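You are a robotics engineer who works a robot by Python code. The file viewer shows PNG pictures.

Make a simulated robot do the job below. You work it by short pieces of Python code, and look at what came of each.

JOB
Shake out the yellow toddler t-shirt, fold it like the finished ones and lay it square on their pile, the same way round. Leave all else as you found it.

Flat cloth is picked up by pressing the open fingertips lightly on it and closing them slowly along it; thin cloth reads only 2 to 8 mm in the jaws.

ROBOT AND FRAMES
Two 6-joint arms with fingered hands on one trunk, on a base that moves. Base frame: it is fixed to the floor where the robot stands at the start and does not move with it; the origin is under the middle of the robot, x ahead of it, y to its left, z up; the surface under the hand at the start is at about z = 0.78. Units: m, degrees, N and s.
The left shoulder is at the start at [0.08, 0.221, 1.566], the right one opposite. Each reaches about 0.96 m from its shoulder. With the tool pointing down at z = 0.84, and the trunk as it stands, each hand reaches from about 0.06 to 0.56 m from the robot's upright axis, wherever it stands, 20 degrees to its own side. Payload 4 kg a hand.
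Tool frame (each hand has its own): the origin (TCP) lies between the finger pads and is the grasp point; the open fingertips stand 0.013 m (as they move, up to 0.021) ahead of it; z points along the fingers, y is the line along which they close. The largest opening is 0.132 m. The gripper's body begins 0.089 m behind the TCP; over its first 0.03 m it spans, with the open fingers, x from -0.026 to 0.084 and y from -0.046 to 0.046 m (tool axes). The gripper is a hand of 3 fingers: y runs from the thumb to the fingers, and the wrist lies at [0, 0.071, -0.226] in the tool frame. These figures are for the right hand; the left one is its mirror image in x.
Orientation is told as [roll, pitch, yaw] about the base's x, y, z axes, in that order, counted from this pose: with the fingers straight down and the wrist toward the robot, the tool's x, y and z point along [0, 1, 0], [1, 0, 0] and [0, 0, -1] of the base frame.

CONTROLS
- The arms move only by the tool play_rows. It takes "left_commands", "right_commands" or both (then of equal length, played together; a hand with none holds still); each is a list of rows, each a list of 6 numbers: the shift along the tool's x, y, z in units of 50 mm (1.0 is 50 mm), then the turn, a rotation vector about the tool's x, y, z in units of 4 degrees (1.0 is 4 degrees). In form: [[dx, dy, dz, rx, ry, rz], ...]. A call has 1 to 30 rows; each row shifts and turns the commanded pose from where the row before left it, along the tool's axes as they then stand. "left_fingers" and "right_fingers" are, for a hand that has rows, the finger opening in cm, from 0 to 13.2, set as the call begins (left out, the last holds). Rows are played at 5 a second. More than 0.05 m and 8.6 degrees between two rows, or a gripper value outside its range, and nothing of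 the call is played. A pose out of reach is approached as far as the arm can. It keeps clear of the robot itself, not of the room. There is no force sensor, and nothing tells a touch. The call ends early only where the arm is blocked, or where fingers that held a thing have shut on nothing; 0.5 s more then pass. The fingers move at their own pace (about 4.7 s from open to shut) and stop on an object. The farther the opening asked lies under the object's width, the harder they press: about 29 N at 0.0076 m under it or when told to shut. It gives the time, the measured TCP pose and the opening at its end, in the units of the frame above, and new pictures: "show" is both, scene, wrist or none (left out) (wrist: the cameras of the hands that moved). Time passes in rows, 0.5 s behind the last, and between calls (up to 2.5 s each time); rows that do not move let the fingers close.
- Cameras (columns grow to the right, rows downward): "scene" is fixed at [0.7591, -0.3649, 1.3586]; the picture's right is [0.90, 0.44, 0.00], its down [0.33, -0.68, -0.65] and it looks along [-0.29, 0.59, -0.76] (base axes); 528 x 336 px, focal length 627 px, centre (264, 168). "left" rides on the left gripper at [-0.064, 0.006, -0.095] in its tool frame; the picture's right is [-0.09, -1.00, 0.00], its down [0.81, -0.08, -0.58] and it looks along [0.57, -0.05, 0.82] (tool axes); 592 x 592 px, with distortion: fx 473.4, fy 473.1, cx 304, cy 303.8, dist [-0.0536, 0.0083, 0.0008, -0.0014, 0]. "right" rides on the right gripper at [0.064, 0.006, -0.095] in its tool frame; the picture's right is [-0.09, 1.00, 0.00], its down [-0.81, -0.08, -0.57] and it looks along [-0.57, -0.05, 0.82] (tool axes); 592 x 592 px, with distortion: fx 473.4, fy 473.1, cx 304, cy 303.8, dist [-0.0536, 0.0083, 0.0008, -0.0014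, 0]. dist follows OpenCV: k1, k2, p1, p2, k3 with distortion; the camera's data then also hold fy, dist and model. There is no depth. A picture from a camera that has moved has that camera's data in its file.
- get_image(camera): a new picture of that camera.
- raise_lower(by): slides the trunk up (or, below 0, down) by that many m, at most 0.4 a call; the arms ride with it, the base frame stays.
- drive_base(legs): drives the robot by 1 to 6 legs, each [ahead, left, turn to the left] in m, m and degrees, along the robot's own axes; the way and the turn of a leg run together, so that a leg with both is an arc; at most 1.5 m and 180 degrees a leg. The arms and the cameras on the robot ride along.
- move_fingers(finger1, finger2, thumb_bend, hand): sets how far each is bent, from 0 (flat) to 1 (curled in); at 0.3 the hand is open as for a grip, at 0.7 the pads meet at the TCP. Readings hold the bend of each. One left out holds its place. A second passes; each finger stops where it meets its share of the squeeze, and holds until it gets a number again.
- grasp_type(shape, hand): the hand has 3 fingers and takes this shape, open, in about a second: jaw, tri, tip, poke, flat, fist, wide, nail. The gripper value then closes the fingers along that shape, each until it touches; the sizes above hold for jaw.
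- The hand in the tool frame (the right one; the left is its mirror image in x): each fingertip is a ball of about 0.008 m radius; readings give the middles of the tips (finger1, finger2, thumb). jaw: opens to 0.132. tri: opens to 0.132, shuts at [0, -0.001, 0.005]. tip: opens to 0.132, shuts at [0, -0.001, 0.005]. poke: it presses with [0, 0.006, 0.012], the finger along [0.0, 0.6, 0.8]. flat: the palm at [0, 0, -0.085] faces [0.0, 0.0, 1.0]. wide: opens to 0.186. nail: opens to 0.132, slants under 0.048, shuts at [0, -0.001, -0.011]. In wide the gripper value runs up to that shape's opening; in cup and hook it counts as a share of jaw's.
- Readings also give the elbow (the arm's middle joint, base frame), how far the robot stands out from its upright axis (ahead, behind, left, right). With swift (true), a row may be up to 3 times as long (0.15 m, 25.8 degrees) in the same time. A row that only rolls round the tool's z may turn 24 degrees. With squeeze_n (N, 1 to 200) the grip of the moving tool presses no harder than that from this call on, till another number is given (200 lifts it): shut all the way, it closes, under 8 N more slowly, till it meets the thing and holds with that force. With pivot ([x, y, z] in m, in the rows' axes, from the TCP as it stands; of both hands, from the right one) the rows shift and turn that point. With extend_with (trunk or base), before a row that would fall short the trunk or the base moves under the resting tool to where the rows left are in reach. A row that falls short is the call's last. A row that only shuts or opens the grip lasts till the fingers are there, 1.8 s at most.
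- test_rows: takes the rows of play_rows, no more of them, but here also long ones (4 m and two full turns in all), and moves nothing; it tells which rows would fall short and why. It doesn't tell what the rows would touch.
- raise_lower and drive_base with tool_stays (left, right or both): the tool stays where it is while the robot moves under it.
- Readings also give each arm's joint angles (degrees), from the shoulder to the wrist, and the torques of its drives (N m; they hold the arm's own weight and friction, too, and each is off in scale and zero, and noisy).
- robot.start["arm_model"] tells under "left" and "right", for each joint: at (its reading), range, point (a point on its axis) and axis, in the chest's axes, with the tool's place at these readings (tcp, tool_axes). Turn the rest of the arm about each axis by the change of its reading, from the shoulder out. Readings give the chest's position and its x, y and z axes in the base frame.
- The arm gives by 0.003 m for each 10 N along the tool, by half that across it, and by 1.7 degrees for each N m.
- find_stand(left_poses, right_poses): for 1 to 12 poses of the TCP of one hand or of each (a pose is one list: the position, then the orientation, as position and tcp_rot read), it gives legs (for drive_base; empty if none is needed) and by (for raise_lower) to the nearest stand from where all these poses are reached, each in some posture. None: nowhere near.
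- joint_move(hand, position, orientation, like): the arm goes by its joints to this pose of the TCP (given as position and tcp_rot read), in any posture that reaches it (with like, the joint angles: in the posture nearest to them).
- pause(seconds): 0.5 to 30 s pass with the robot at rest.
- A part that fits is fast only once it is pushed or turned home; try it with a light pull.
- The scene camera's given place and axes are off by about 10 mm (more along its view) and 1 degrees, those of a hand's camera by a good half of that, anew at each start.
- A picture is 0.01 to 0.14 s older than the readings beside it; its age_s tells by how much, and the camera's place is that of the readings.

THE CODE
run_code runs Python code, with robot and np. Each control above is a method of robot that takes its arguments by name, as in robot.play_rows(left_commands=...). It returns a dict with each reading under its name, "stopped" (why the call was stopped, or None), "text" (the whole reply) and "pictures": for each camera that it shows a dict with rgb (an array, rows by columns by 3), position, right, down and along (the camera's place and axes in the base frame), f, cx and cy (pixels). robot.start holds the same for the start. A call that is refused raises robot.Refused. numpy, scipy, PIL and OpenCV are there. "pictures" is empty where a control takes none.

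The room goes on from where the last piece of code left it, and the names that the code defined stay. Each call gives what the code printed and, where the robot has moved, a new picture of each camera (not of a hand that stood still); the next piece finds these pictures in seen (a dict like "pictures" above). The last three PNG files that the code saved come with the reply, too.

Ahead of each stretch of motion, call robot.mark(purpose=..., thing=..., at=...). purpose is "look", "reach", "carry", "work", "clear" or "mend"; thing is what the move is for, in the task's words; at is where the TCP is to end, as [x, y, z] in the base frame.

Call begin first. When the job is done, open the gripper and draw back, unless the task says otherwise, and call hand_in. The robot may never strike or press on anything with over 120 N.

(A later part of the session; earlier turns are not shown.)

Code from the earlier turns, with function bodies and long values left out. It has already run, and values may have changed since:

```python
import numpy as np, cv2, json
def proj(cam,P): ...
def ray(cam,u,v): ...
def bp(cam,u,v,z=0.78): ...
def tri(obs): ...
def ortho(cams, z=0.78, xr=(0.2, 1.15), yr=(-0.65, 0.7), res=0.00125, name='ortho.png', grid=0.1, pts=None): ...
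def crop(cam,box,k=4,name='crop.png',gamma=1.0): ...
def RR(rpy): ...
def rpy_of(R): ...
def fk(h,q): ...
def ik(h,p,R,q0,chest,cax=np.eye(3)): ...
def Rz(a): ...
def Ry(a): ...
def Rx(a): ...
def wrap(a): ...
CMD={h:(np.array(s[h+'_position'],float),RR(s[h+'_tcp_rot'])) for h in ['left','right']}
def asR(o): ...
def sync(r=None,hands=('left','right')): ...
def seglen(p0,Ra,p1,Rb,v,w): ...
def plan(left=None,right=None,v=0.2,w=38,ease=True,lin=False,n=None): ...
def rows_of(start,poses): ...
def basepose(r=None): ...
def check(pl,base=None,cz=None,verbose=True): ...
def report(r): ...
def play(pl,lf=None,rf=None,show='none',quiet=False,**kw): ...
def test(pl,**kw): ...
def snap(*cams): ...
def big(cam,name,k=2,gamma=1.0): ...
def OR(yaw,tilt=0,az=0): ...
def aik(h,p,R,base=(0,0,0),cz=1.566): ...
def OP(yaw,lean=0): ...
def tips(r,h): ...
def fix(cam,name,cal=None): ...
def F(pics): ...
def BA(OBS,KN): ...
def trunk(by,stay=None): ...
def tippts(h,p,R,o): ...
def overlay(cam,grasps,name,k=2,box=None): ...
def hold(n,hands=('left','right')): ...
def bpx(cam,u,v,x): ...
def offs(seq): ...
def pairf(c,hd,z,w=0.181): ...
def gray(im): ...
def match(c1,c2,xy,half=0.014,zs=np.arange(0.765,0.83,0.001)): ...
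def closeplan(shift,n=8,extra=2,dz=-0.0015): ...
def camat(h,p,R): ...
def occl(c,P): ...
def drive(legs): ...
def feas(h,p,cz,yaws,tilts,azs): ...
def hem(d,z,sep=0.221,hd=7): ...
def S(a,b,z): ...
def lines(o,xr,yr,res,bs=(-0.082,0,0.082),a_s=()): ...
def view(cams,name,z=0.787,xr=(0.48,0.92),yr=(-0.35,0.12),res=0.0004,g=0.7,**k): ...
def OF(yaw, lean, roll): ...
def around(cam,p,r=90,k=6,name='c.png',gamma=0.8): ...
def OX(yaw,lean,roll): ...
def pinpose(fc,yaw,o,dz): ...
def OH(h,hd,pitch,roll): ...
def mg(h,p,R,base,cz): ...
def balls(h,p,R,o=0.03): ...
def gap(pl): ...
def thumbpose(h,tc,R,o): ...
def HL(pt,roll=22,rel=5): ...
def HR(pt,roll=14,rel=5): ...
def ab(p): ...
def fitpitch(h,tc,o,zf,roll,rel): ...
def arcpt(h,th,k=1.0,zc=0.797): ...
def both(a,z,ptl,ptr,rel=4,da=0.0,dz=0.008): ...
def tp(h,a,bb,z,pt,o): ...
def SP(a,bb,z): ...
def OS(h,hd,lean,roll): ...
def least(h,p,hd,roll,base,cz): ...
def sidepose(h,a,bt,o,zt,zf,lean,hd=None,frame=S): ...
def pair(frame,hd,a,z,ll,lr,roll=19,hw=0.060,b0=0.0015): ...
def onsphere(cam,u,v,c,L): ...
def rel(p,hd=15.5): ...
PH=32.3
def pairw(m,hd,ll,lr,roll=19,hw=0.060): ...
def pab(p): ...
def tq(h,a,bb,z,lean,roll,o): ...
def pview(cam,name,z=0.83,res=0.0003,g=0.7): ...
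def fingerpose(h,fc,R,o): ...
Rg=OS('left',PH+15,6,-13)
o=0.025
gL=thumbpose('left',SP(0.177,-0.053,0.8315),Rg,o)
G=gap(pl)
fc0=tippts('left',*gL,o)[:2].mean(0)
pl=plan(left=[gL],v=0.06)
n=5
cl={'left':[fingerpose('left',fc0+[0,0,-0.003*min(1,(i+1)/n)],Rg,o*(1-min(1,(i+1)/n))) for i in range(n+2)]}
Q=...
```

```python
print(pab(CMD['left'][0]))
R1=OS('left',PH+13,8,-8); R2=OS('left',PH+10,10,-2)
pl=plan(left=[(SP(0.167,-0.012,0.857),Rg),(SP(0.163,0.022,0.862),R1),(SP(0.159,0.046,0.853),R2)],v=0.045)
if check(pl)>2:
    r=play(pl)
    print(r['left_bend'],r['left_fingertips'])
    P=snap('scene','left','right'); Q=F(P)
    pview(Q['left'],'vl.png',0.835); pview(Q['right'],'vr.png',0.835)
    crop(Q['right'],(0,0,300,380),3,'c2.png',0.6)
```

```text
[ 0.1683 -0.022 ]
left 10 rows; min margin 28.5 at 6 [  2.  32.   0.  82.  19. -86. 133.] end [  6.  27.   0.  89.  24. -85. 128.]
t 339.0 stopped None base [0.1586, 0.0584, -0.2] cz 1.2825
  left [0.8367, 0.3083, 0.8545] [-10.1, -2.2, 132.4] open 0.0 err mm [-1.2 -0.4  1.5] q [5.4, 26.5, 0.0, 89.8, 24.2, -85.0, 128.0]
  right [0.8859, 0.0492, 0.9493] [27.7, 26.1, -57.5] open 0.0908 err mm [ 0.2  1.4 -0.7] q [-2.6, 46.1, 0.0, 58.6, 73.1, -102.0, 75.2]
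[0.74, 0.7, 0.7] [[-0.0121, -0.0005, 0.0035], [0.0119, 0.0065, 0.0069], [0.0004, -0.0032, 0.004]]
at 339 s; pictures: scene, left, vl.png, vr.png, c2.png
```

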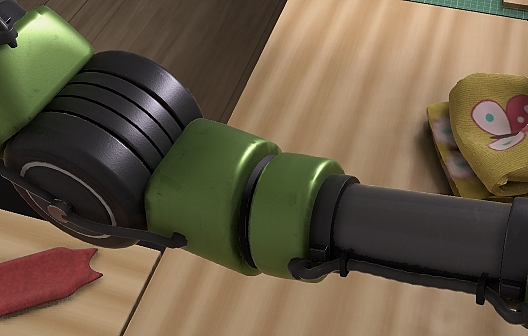

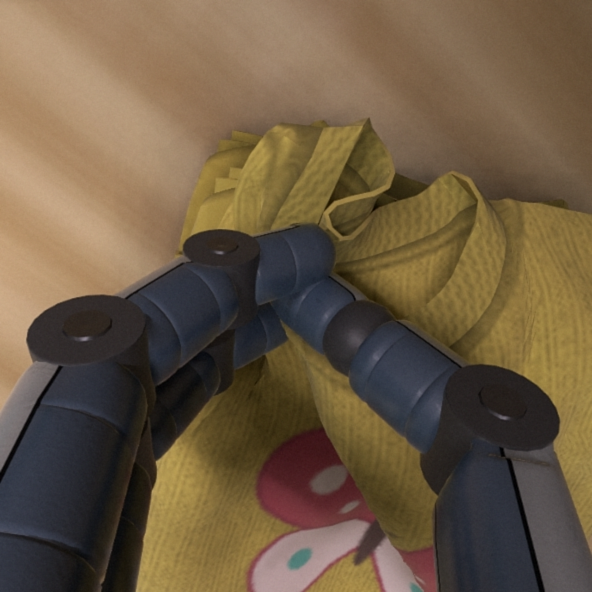

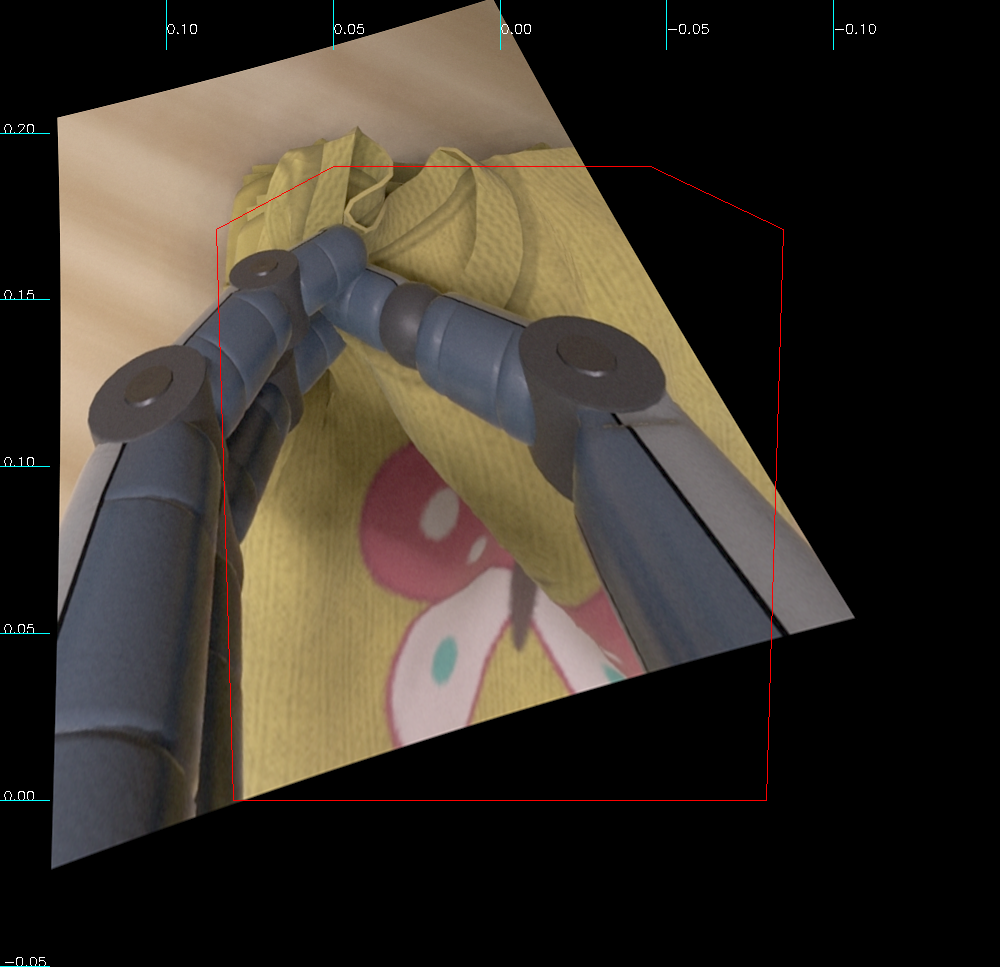

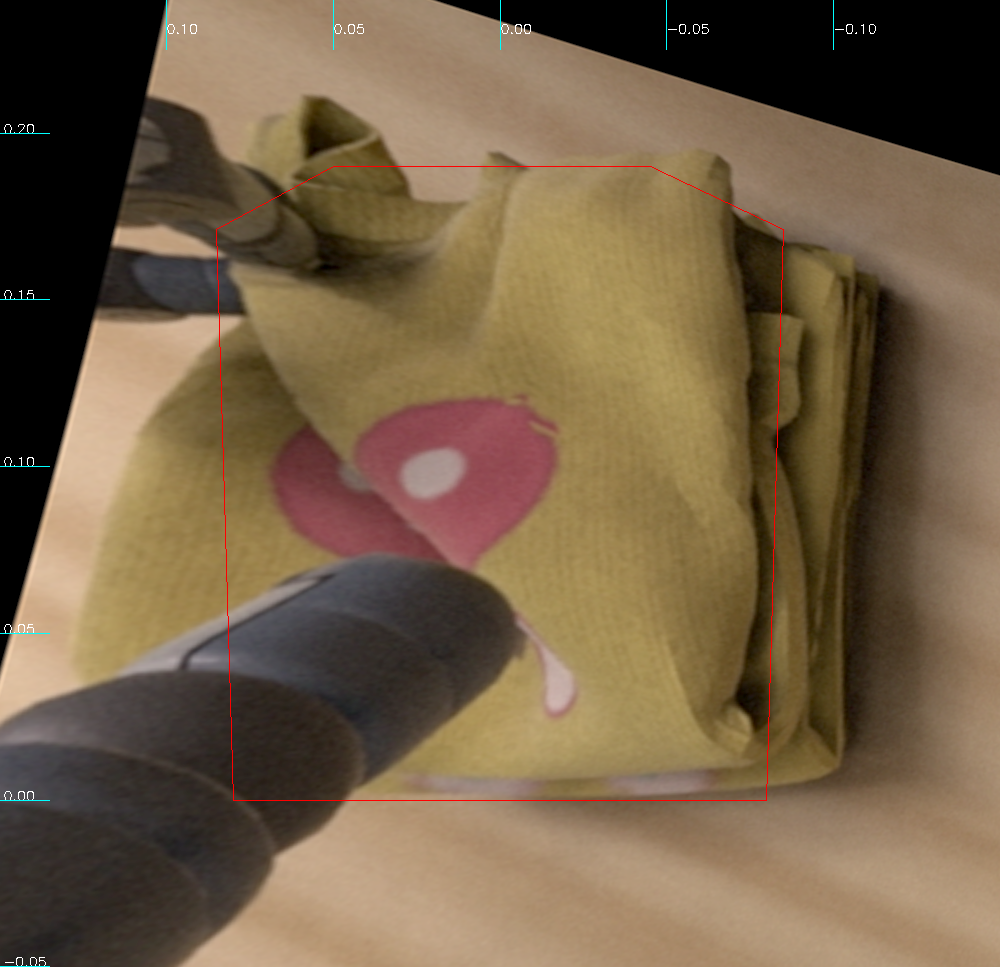

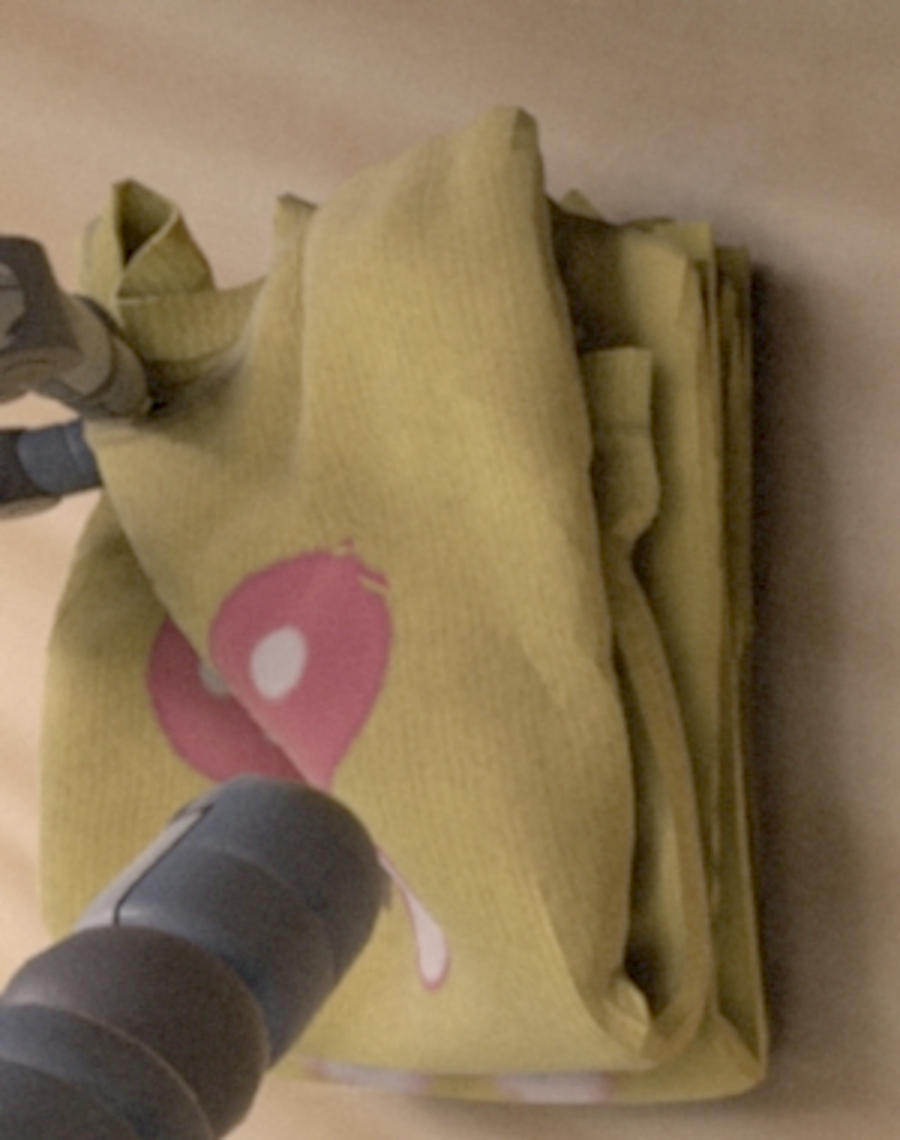

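```python
for n,a_,b_ in [('neck R',(453,172),(94,65)),('neck L',(367,118),(41,60)),('big dot L',(328,480),(72,226))]:
    p,e=tri([(Q['left'],*a_),(Q['right'],*b_)]); print(n,pab(p),round(p[2],4),np.round(e,1).tolist())
for z in (0.83,0.84,0.85): print(z,'band inner',[pab(bp(Q['left'],u,v,z)).tolist() for u,v in ((475,205),(462,255),(430,300))],'seam',pab(bp(Q['left'],503,255,z)),'seam by R',pab(bp(Q['right'],101,130,z)))
print([(pab(t).tolist(),round(t[2],4)) for t in tips(r,'left')])
crop(Q['left'],(170,90,592,400),3,'c1.png',0.65)
```

```text
neck R [0.1972 0.0139] 0.8256 [[6.6, -7.0], [-0.5, 3.9]]
neck L [0.204  0.0434] 0.8432 [[5.4, -6.5], [-0.4, 2.9]]
big dot L [0.0961 0.0226] 0.8478 [[-3.1, 4.0], [1.6, -1.8]]
0.83 band inner [[0.1888, 0.0071], [0.1744, 0.0048], [0.1586, 0.0083]] seam [ 0.1777 -0.0066] seam by R [0.1558 0.0077]
0.84 band inner [[0.1901, 0.011], [0.1768, 0.0089], [0.1623, 0.0121]] seam [ 0.1799 -0.0016] seam by R [ 0.152  -0.0043]
0.85 band inner [[0.1914, 0.0149], [0.1793, 0.013], [0.166, 0.016]] seam [0.1821 0.0034] seam by R [ 0.1481 -0.0162]
[([0.1702, 0.0481], np.float64(0.8532)), ([0.1463, 0.0512], np.float64(0.8459)), ([0.1586, 0.0434], np.float64(0.8504))]
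at 339 s; pictures: c1.png
```

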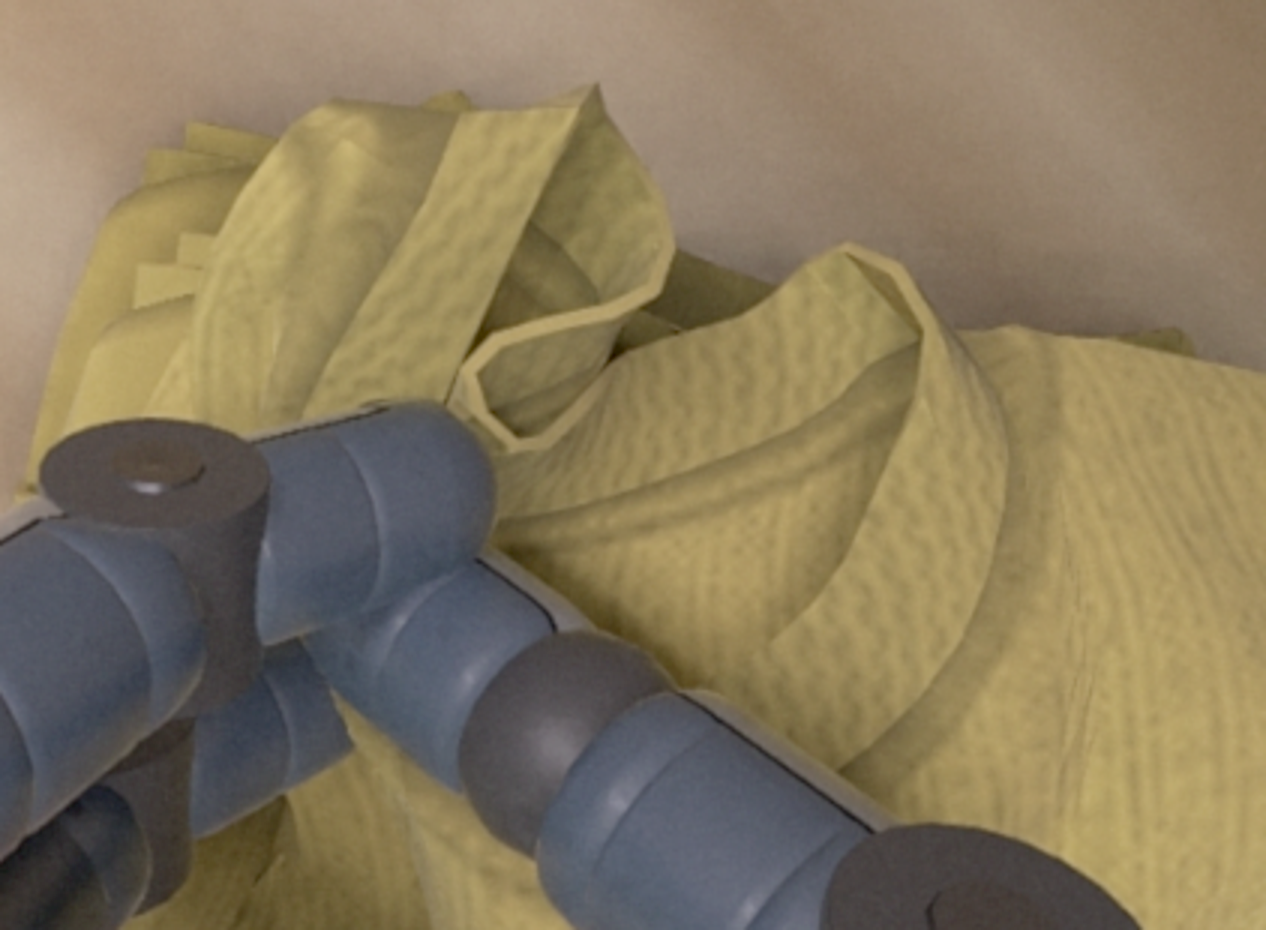

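```python
def spreadpose(fc,o,zt,hd,lean):
    ro=-np.degrees(np.arcsin((fc[2]-zt+0.001)/(o+0.017)))
    return fingerpose('left',fc,OS('left',hd,lean,ro),o)
fc=SP(0.158,0.056,0.8365)
p0=spreadpose(fc,0.0,0.8355,PH+5,4)
pl=plan(left=[p0],v=0.04,w=20)
if check(pl)>2:
    r=play(pl)
    for o_ in (0.022,0.044):
        r=play({'left':plan(left=[spreadpose(fc,o_,0.8345,PH+4,4)],n=2,ease=False,v=1,w=100)['left']},lf=o_*100)
    print([(pab(t).tolist(),round(t[2],4)) for t in tips(r,'left')])
    P=snap('scene','left','right'); Q=F(P)
    pview(Q['left'],'vl.png',0.833); pview(Q['right'],'vr.png',0.835)
```

```text
left 4 rows; min margin 25.0 at 3 [  6.  32.   0.  80.  26. -90. 125.] end [  6.  32.   0.  80.  26. -90. 125.]
t 340.2 stopped None base [0.1587, 0.0584, -0.2] cz 1.2826
  left [0.8359, 0.3093, 0.8456] [-4.1, -6.6, 127.4] open 0.0 err mm [-0.7 -0.3  5.1] q [5.9, 31.2, 0.0, 81.7, 26.2, -90.7, 125.4]
  right [0.8856, 0.0488, 0.9494] [27.7, 26.1, -57.5] open 0.0908 err mm [-0.1  1.  -0.6] q [-2.6, 46.1, 0.0, 58.6, 73.1, -102.0, 75.2]
t 341.2 stopped None base [0.1586, 0.0584, -0.2] cz 1.2824
  left [0.8418, 0.3012, 0.8427] [-4.0, -4.7, 126.7] open 0.0261 err mm [-1.1  0.4  2.7] q [5.7, 31.2, 0.0, 81.0, 27.8, -89.1, 124.8]
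  right [0.8859, 0.0489, 0.9495] [27.7, 26.1, -57.5] open 0.0908 err mm [ 0.2  1.1 -0.5] q [-2.6, 46.1, 0.0, 58.6, 73.1, -102.0, 75.2]
t 342.3 stopped None base [0.1587, 0.0584, -0.2] cz 1.2825
  left [0.8479, 0.2919, 0.8426] [-4.1, -2.9, 126.3] open 0.0473 err mm [-1.4 -0.1  2.6] q [5.3, 31.4, 0.0, 80.3, 29.2, -87.6, 124.6]
  right [0.8859, 0.0491, 0.9495] [27.7, 26.1, -57.5] open 0.0908 err mm [ 0.2  1.3 -0.5] q [-2.6, 46.1, 0.0, 58.6, 73.1, -102.0, 75.2]
[([0.1686, 0.0617], np.float64(0.8398)), ([0.1449, 0.0567], np.float64(0.8385)), ([0.161, -0.0039], np.float64(0.8376))]
at 342 s; pictures: scene, left, vl.png, vr.png
```

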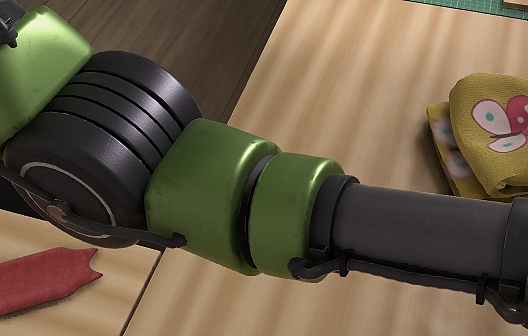

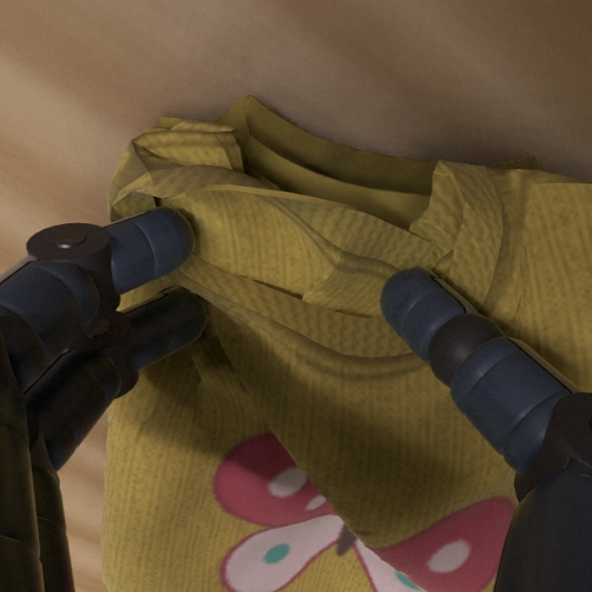

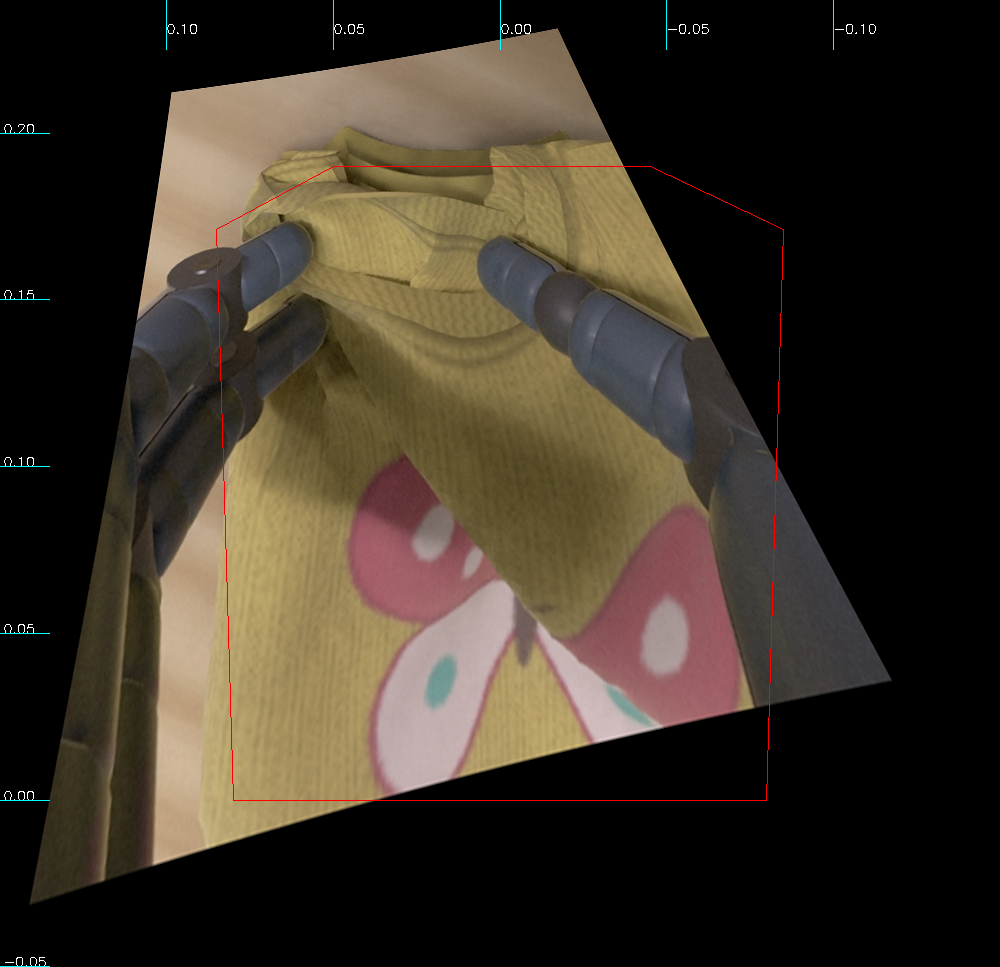

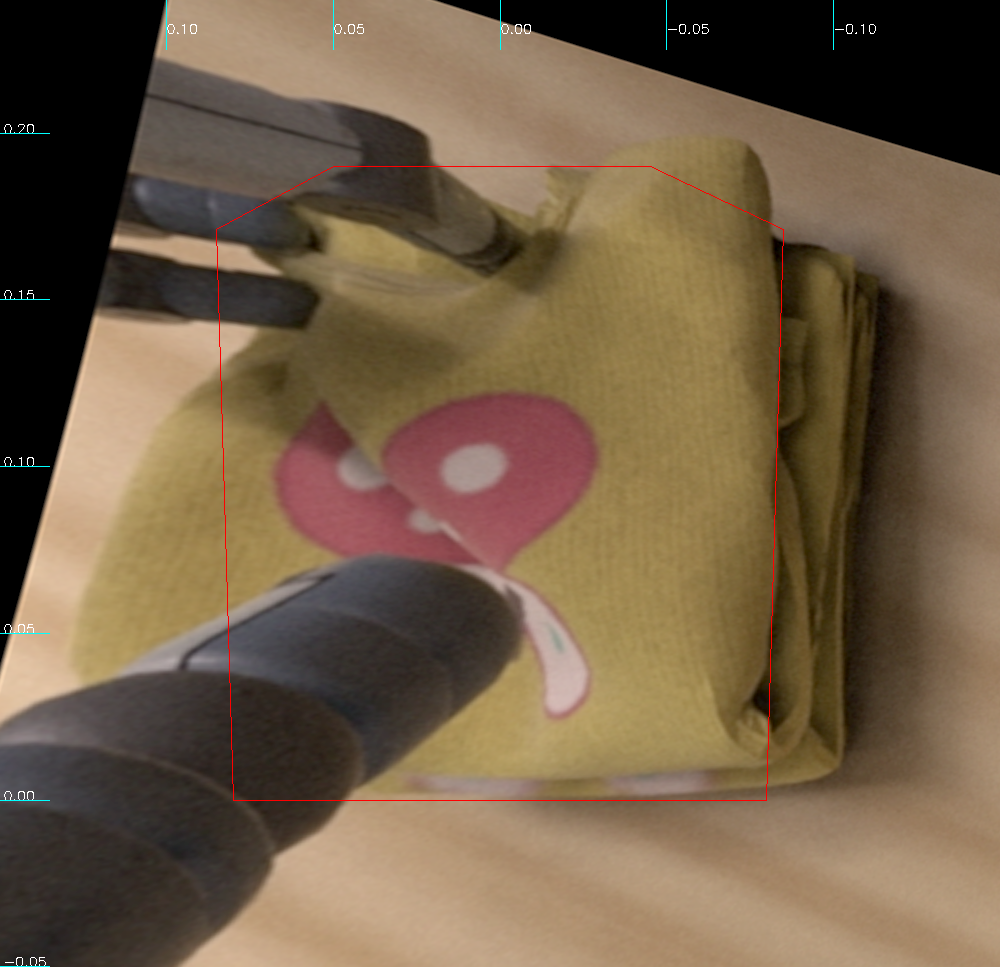

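```python
p,R=CMD['left']
pl=plan(left=[(p+[0,0,0.035],OS('left',PH+4,6,-2)),(SP(0.12,0.07,0.975),OS('left',PH,28,6))],v=[0.07,0.16])
print(gap(pl).min())
if check(pl)>2:
    r=play({'left':pl['left'][:3]},quiet=True)
    r=play({'left':pl['left'][3:]},lf=9)
    P=snap('scene','left','right'); Q=F(P)
    pview(Q['left'],'vl.png',0.835); pview(Q['right'],'vr.png',0.835)
    crop(Q['left'],(180,60,560,460),3,'c1.png',0.7)
```

```text
0.147
left 8 rows; min margin 23.6 at 7 [  7.  19.   0. 119.  29. -91. 120.] end [  7.  19.   0. 119.  29. -91. 120.]
STOPPED stopped in row 3 (left hand): the held thing left the tool; the commanded pose is now the measured one
t 343.4 stopped stopped in row 3 (left hand): the held thing left the tool; the commanded pose is now the measured one base [0.1586, 0.0584, -0.2] cz 1.2825
  left [0.8478, 0.2923, 0.8705] [-5.8, -2.3, 126.4] open 0.0412 err mm [-1.5  0.3  1. ] q [5.2, 31.5, 0.0, 84.7, 28.9, -90.1, 125.9]
  right [0.8859, 0.0493, 0.9493] [27.7, 26.1, -57.5] open 0.0908 err mm [ 0.2  1.5 -0.7] q [-2.6, 46.1, 0.0, 58.7, 73.1, -102.0, 75.3]
t 345.0 stopped None base [0.1586, 0.0584, -0.2] cz 1.2825
  left [0.7919, 0.3079, 0.9746] [-27.8, 5.9, 122.2] open 0.0905 err mm [-0.2 -0.2 -0.4] q [6.9, 18.7, 0.0, 119.1, 29.2, -91.5, 119.8]
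  right [0.886, 0.0493, 0.9493] [27.7, 26.1, -57.5] open 0.0908 err mm [ 0.3  1.5 -0.7] q [-2.6, 46.2, 0.0, 58.4, 73.1, -102.0, 75.1]
at 345 s; pictures: scene, left, vl.png, vr.png, c1.png
```

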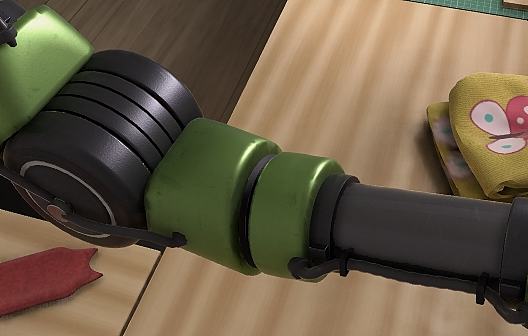

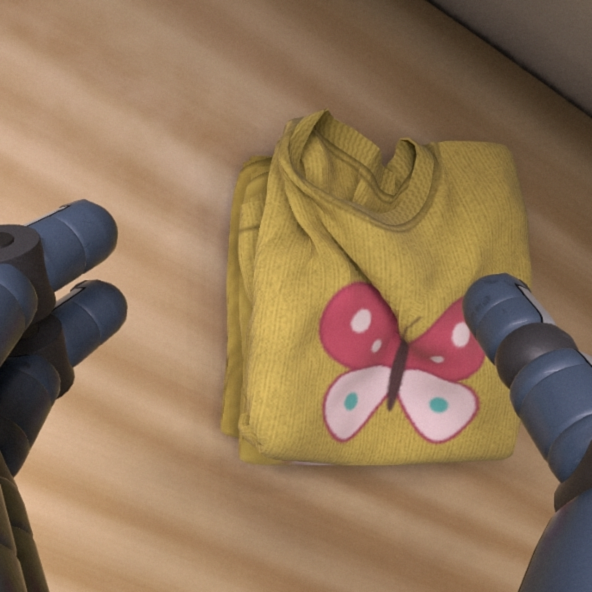

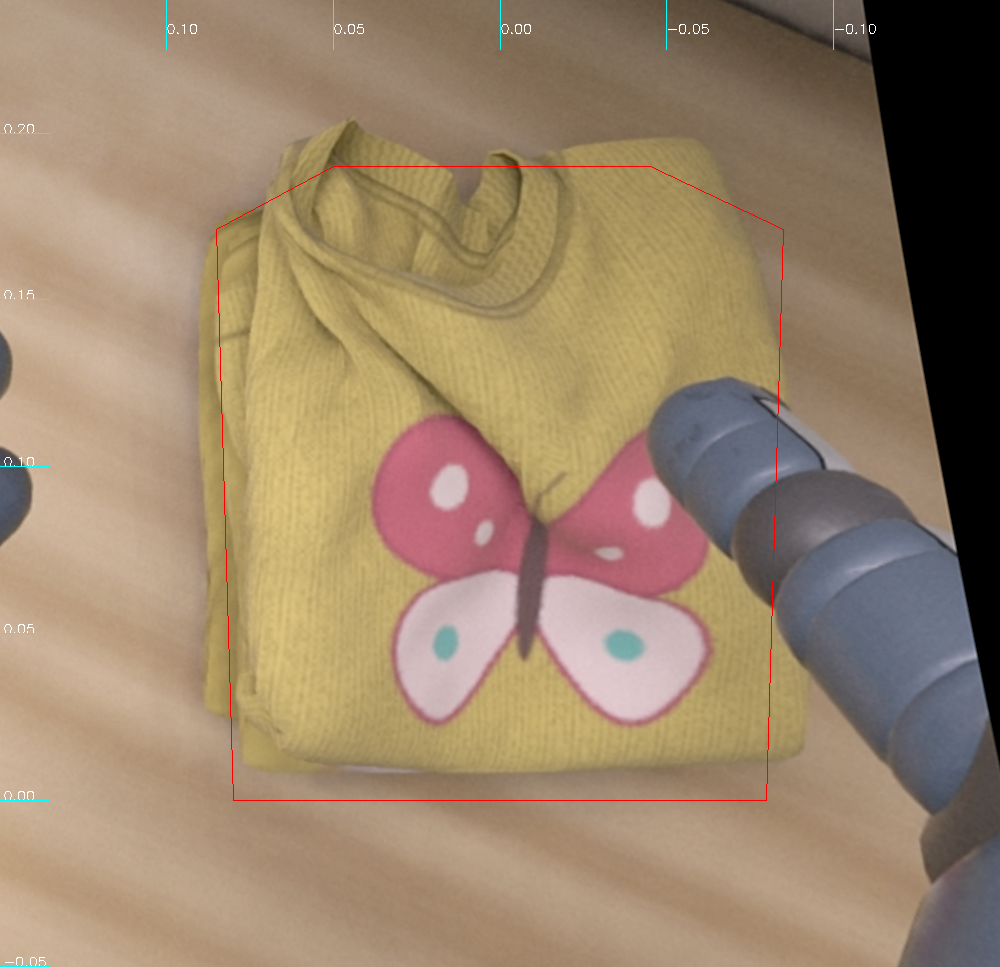

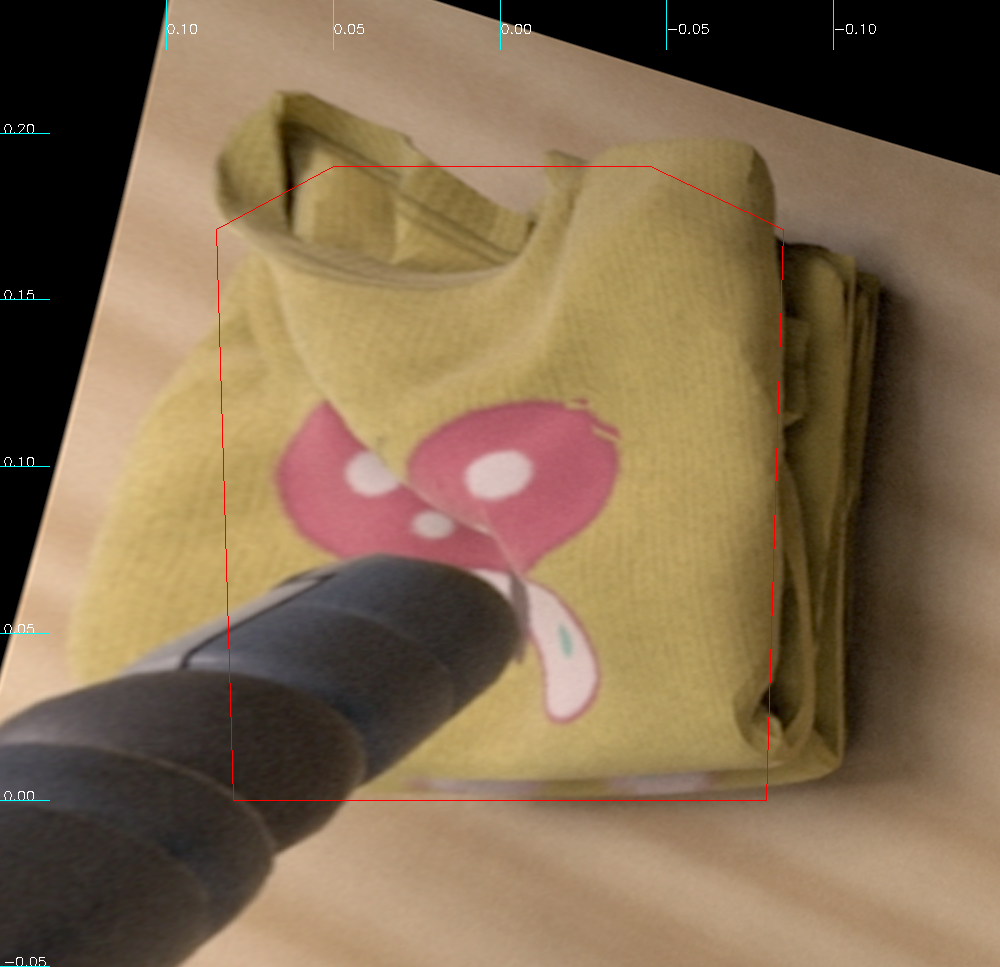

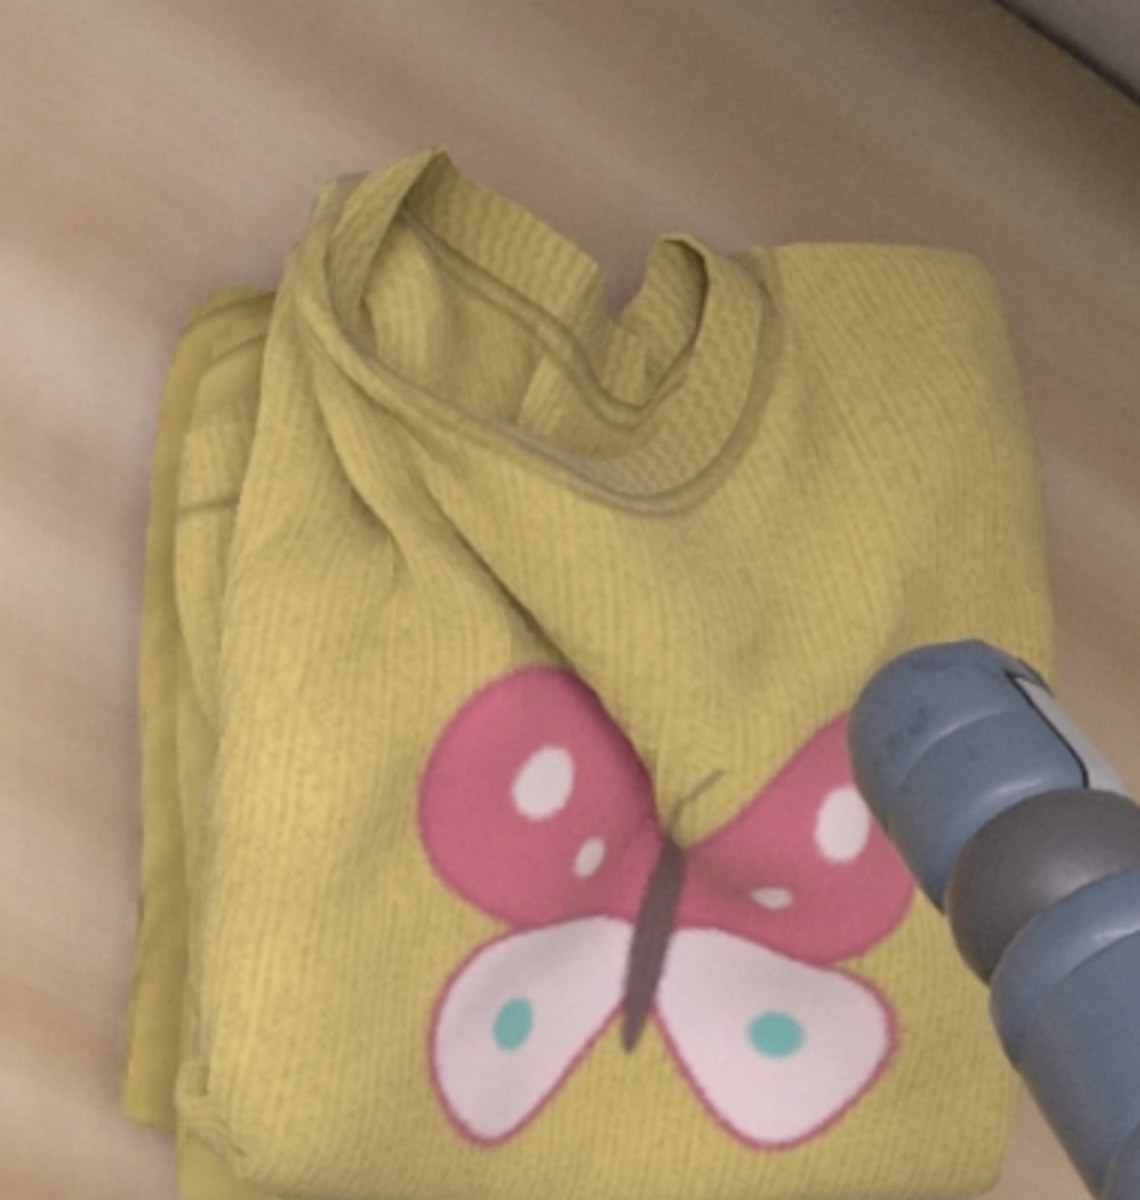

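```python
for n,a_,b_ in [('neck R',(408,140),None)]: pass
p,e=tri([(Q['left'],461,334),(Q['right'],105,222)]); print('big dot R',pab(p),p[2].round(4),np.round(e,1).tolist())
p,e=tri([(Q['left'],361,321),(Q['right'],72,226)]); print('big dot L',pab(p),p[2].round(4),np.round(e,1).tolist())
fc=SP(0.136,0.061,0.8365)
g=spreadpose(fc,0.075,0.8360,PH+6,3)
print([(pab(t).tolist(),round(t[2],4)) for t in tippts('left',*g,0.075)])
overlay(Q['left'],[('left',*g,0.075)],'ovl.png',3,(180,60,560,480))
pl=plan(left=[(g[0]+[0,0,0.045],OS('left',PH+5,8,0)),g],v=[0.16,0.06])
print(gap(pl).min())
if check(pl)>2:
    robot.mark(purpose='mend',thing='folded yellow t-shirt, smooth the chest and neck',at=list(g[0]))
    r=play(pl,lf=7.5)
    P=snap('left','right'); Q=F(P)
```

```text
big dot R [ 0.0938 -0.0296] 0.8652 [[-0.5, 2.1], [0.1, -1.9]]
big dot L [0.0955 0.0198] 0.8509 [[-0.3, 1.5], [0.1, -1.3]]
[([0.1241, 0.0598], np.float64(0.8359)), ([0.1479, 0.0622], np.float64(0.8371)), ([0.1455, -0.0295], np.float64(0.8355))]
0.135
left 9 rows; min margin 24.2 at 0 [  6.  20.   0. 115.  28. -91. 121.] end [  4.  30.   0.  83.  30. -86. 128.]
t 347.4 stopped None base [0.1586, 0.0584, -0.2] cz 1.2825
  left [0.8382, 0.2733, 0.8426] [-2.9, -0.8, 128.3] open 0.0757 err mm [-0.3  0.2  1.8] q [4.3, 29.2, 0.0, 83.5, 30.1, -86.6, 128.3]
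  right [0.8857, 0.0491, 0.9494] [27.7, 26.1, -57.5] open 0.0908 err mm [ 0.   1.3 -0.6] q [-2.6, 46.2, 0.0, 58.5, 73.1, -102.0, 75.2]
at 347 s; pictures: scene, left, ovl.png
```

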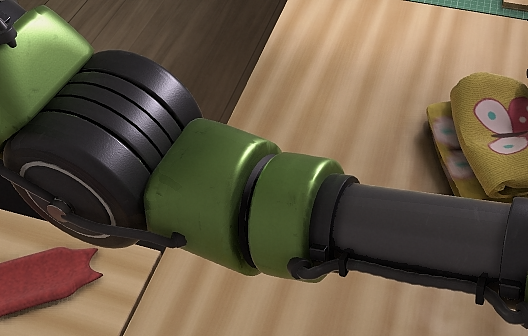

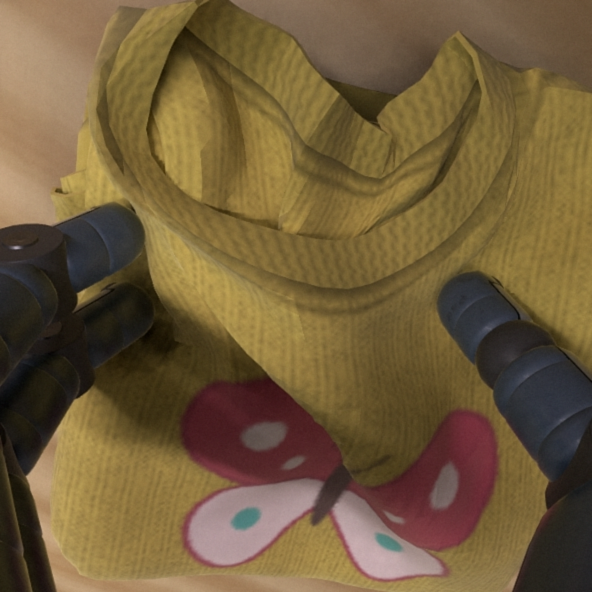

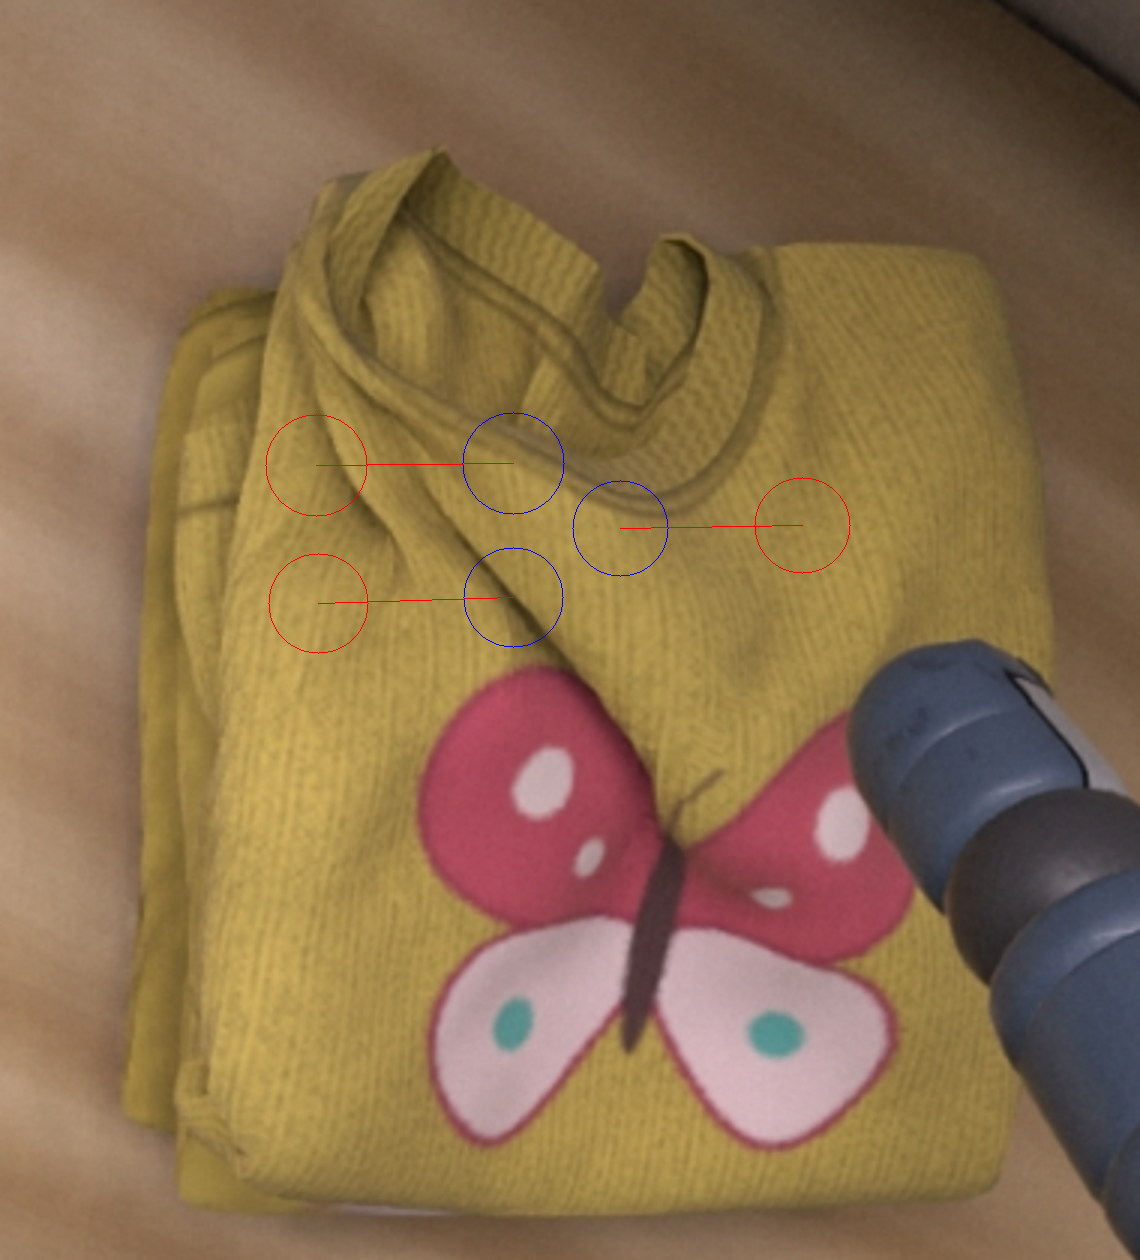

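```python
for o_,bf in ((0.096,0.064),(0.116,0.067)):
    r=play({'left':plan(left=[spreadpose(SP(0.136,bf,0.8362),o_,0.8350,PH+6,3)],n=2,ease=False,v=1,w=100)['left']},lf=o_*100)
print([(pab(t).tolist(),round(t[2],4)) for t in tips(r,'left')])
P=snap('scene','left','right'); Q=F(P)
pview(Q['left'],'vl.png',0.835); pview(Q['right'],'vr.png',0.835)
```

```text
t 348.5 stopped None base [0.1586, 0.0584, -0.2] cz 1.2825
  left [0.8435, 0.2674, 0.8416] [-2.9, -0.7, 128.3] open 0.0737 err mm [ 0.1 -0.   1.5] q [3.7, 29.9, 0.0, 82.2, 30.0, -85.7, 128.5]
  right [0.8858, 0.0491, 0.9495] [27.7, 26.1, -57.5] open 0.0908 err mm [ 0.1  1.3 -0.5] q [-2.6, 46.1, 0.0, 58.6, 73.1, -102.0, 75.2]
t 349.6 stopped None base [0.1586, 0.0584, -0.2] cz 1.2824
  left [0.8481, 0.2629, 0.8404] [-2.9, -0.8, 128.3] open 0.1215 err mm [0.1 0.8 0.3] q [3.1, 30.5, 0.0, 81.0, 29.7, -85.0, 128.7]
  right [0.886, 0.0493, 0.9495] [27.7, 26.1, -57.5] open 0.0908 err mm [ 0.3  1.5 -0.5] q [-2.6, 46.1, 0.0, 58.6, 73.1, -102.0, 75.3]
[([0.1484, 0.0685], np.float64(0.8363)), ([0.1247, 0.0717], np.float64(0.8361)), ([0.1513, -0.0733], np.float64(0.8381))]
at 350 s; pictures: scene, left, vl.png, vr.png
```

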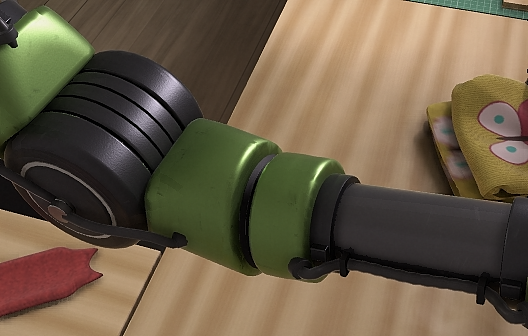

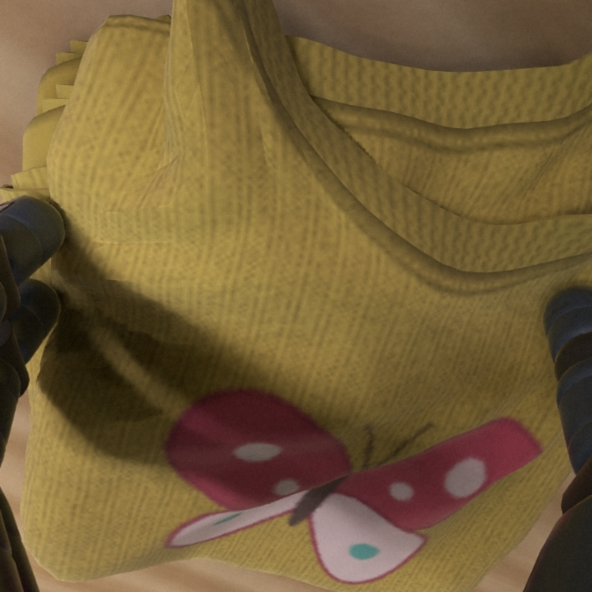

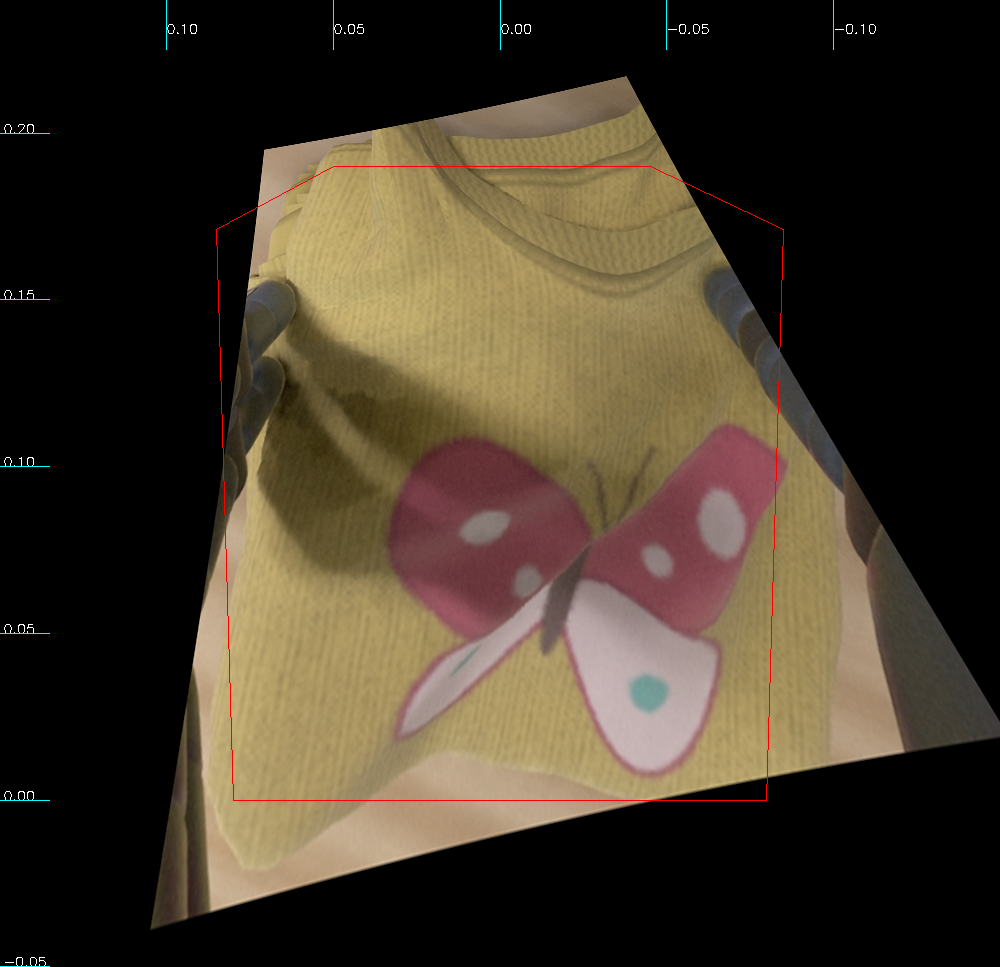

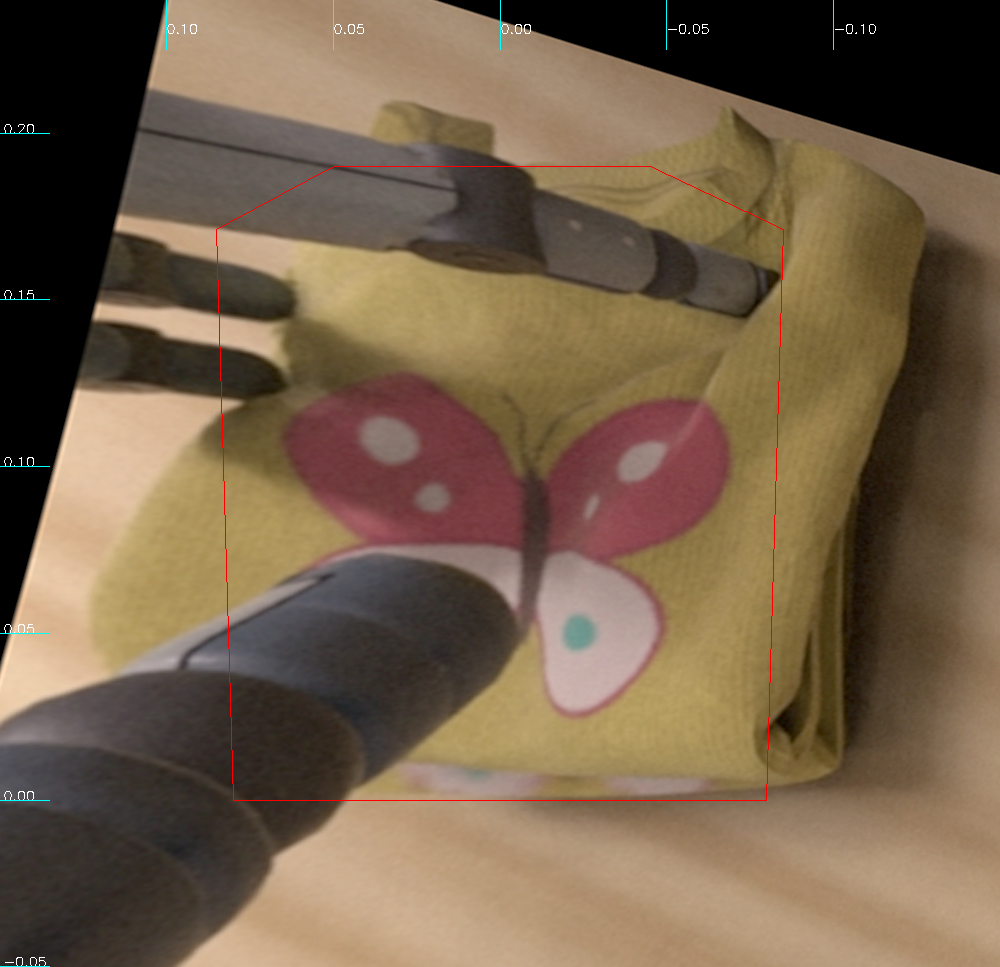

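```python
p,R=CMD['left']
pl=plan(left=[(p+[0,0,0.03],OS('left',PH+5,6,0)),(SP(0.135,0.0,0.925),OS('left',PH+3,20,0))],v=[0.07,0.14])
print(gap(pl).min())
if check(pl)>2:
    r=play(pl,lf=11.0)
    P=snap('scene','left','right'); Q=F(P)
    pview(Q['left'],'vl.png',0.84); pview(Q['right'],'vr.png',0.84)
```

```text
0.114
left 6 rows; min margin 27.4 at 5 [ -1.  27.   0. 100.  21. -88. 126.] end [ -1.  27.   0. 100.  21. -88. 126.]
t 352.4 stopped None base [0.1586, 0.0584, -0.2] cz 1.2825
  left [0.8424, 0.257, 0.9245] [-20.0, 0.1, 125.4] open 0.1099 err mm [ 0.2  0.1 -0.5] q [-1.0, 26.2, 0.0, 100.9, 21.3, -87.5, 125.9]
  right [0.8861, 0.0492, 0.9493] [27.7, 26.1, -57.5] open 0.0908 err mm [ 0.4  1.4 -0.7] q [-2.6, 46.2, 0.0, 58.6, 73.1, -102.0, 75.2]
at 352 s; pictures: scene, left, vl.png, vr.png
```

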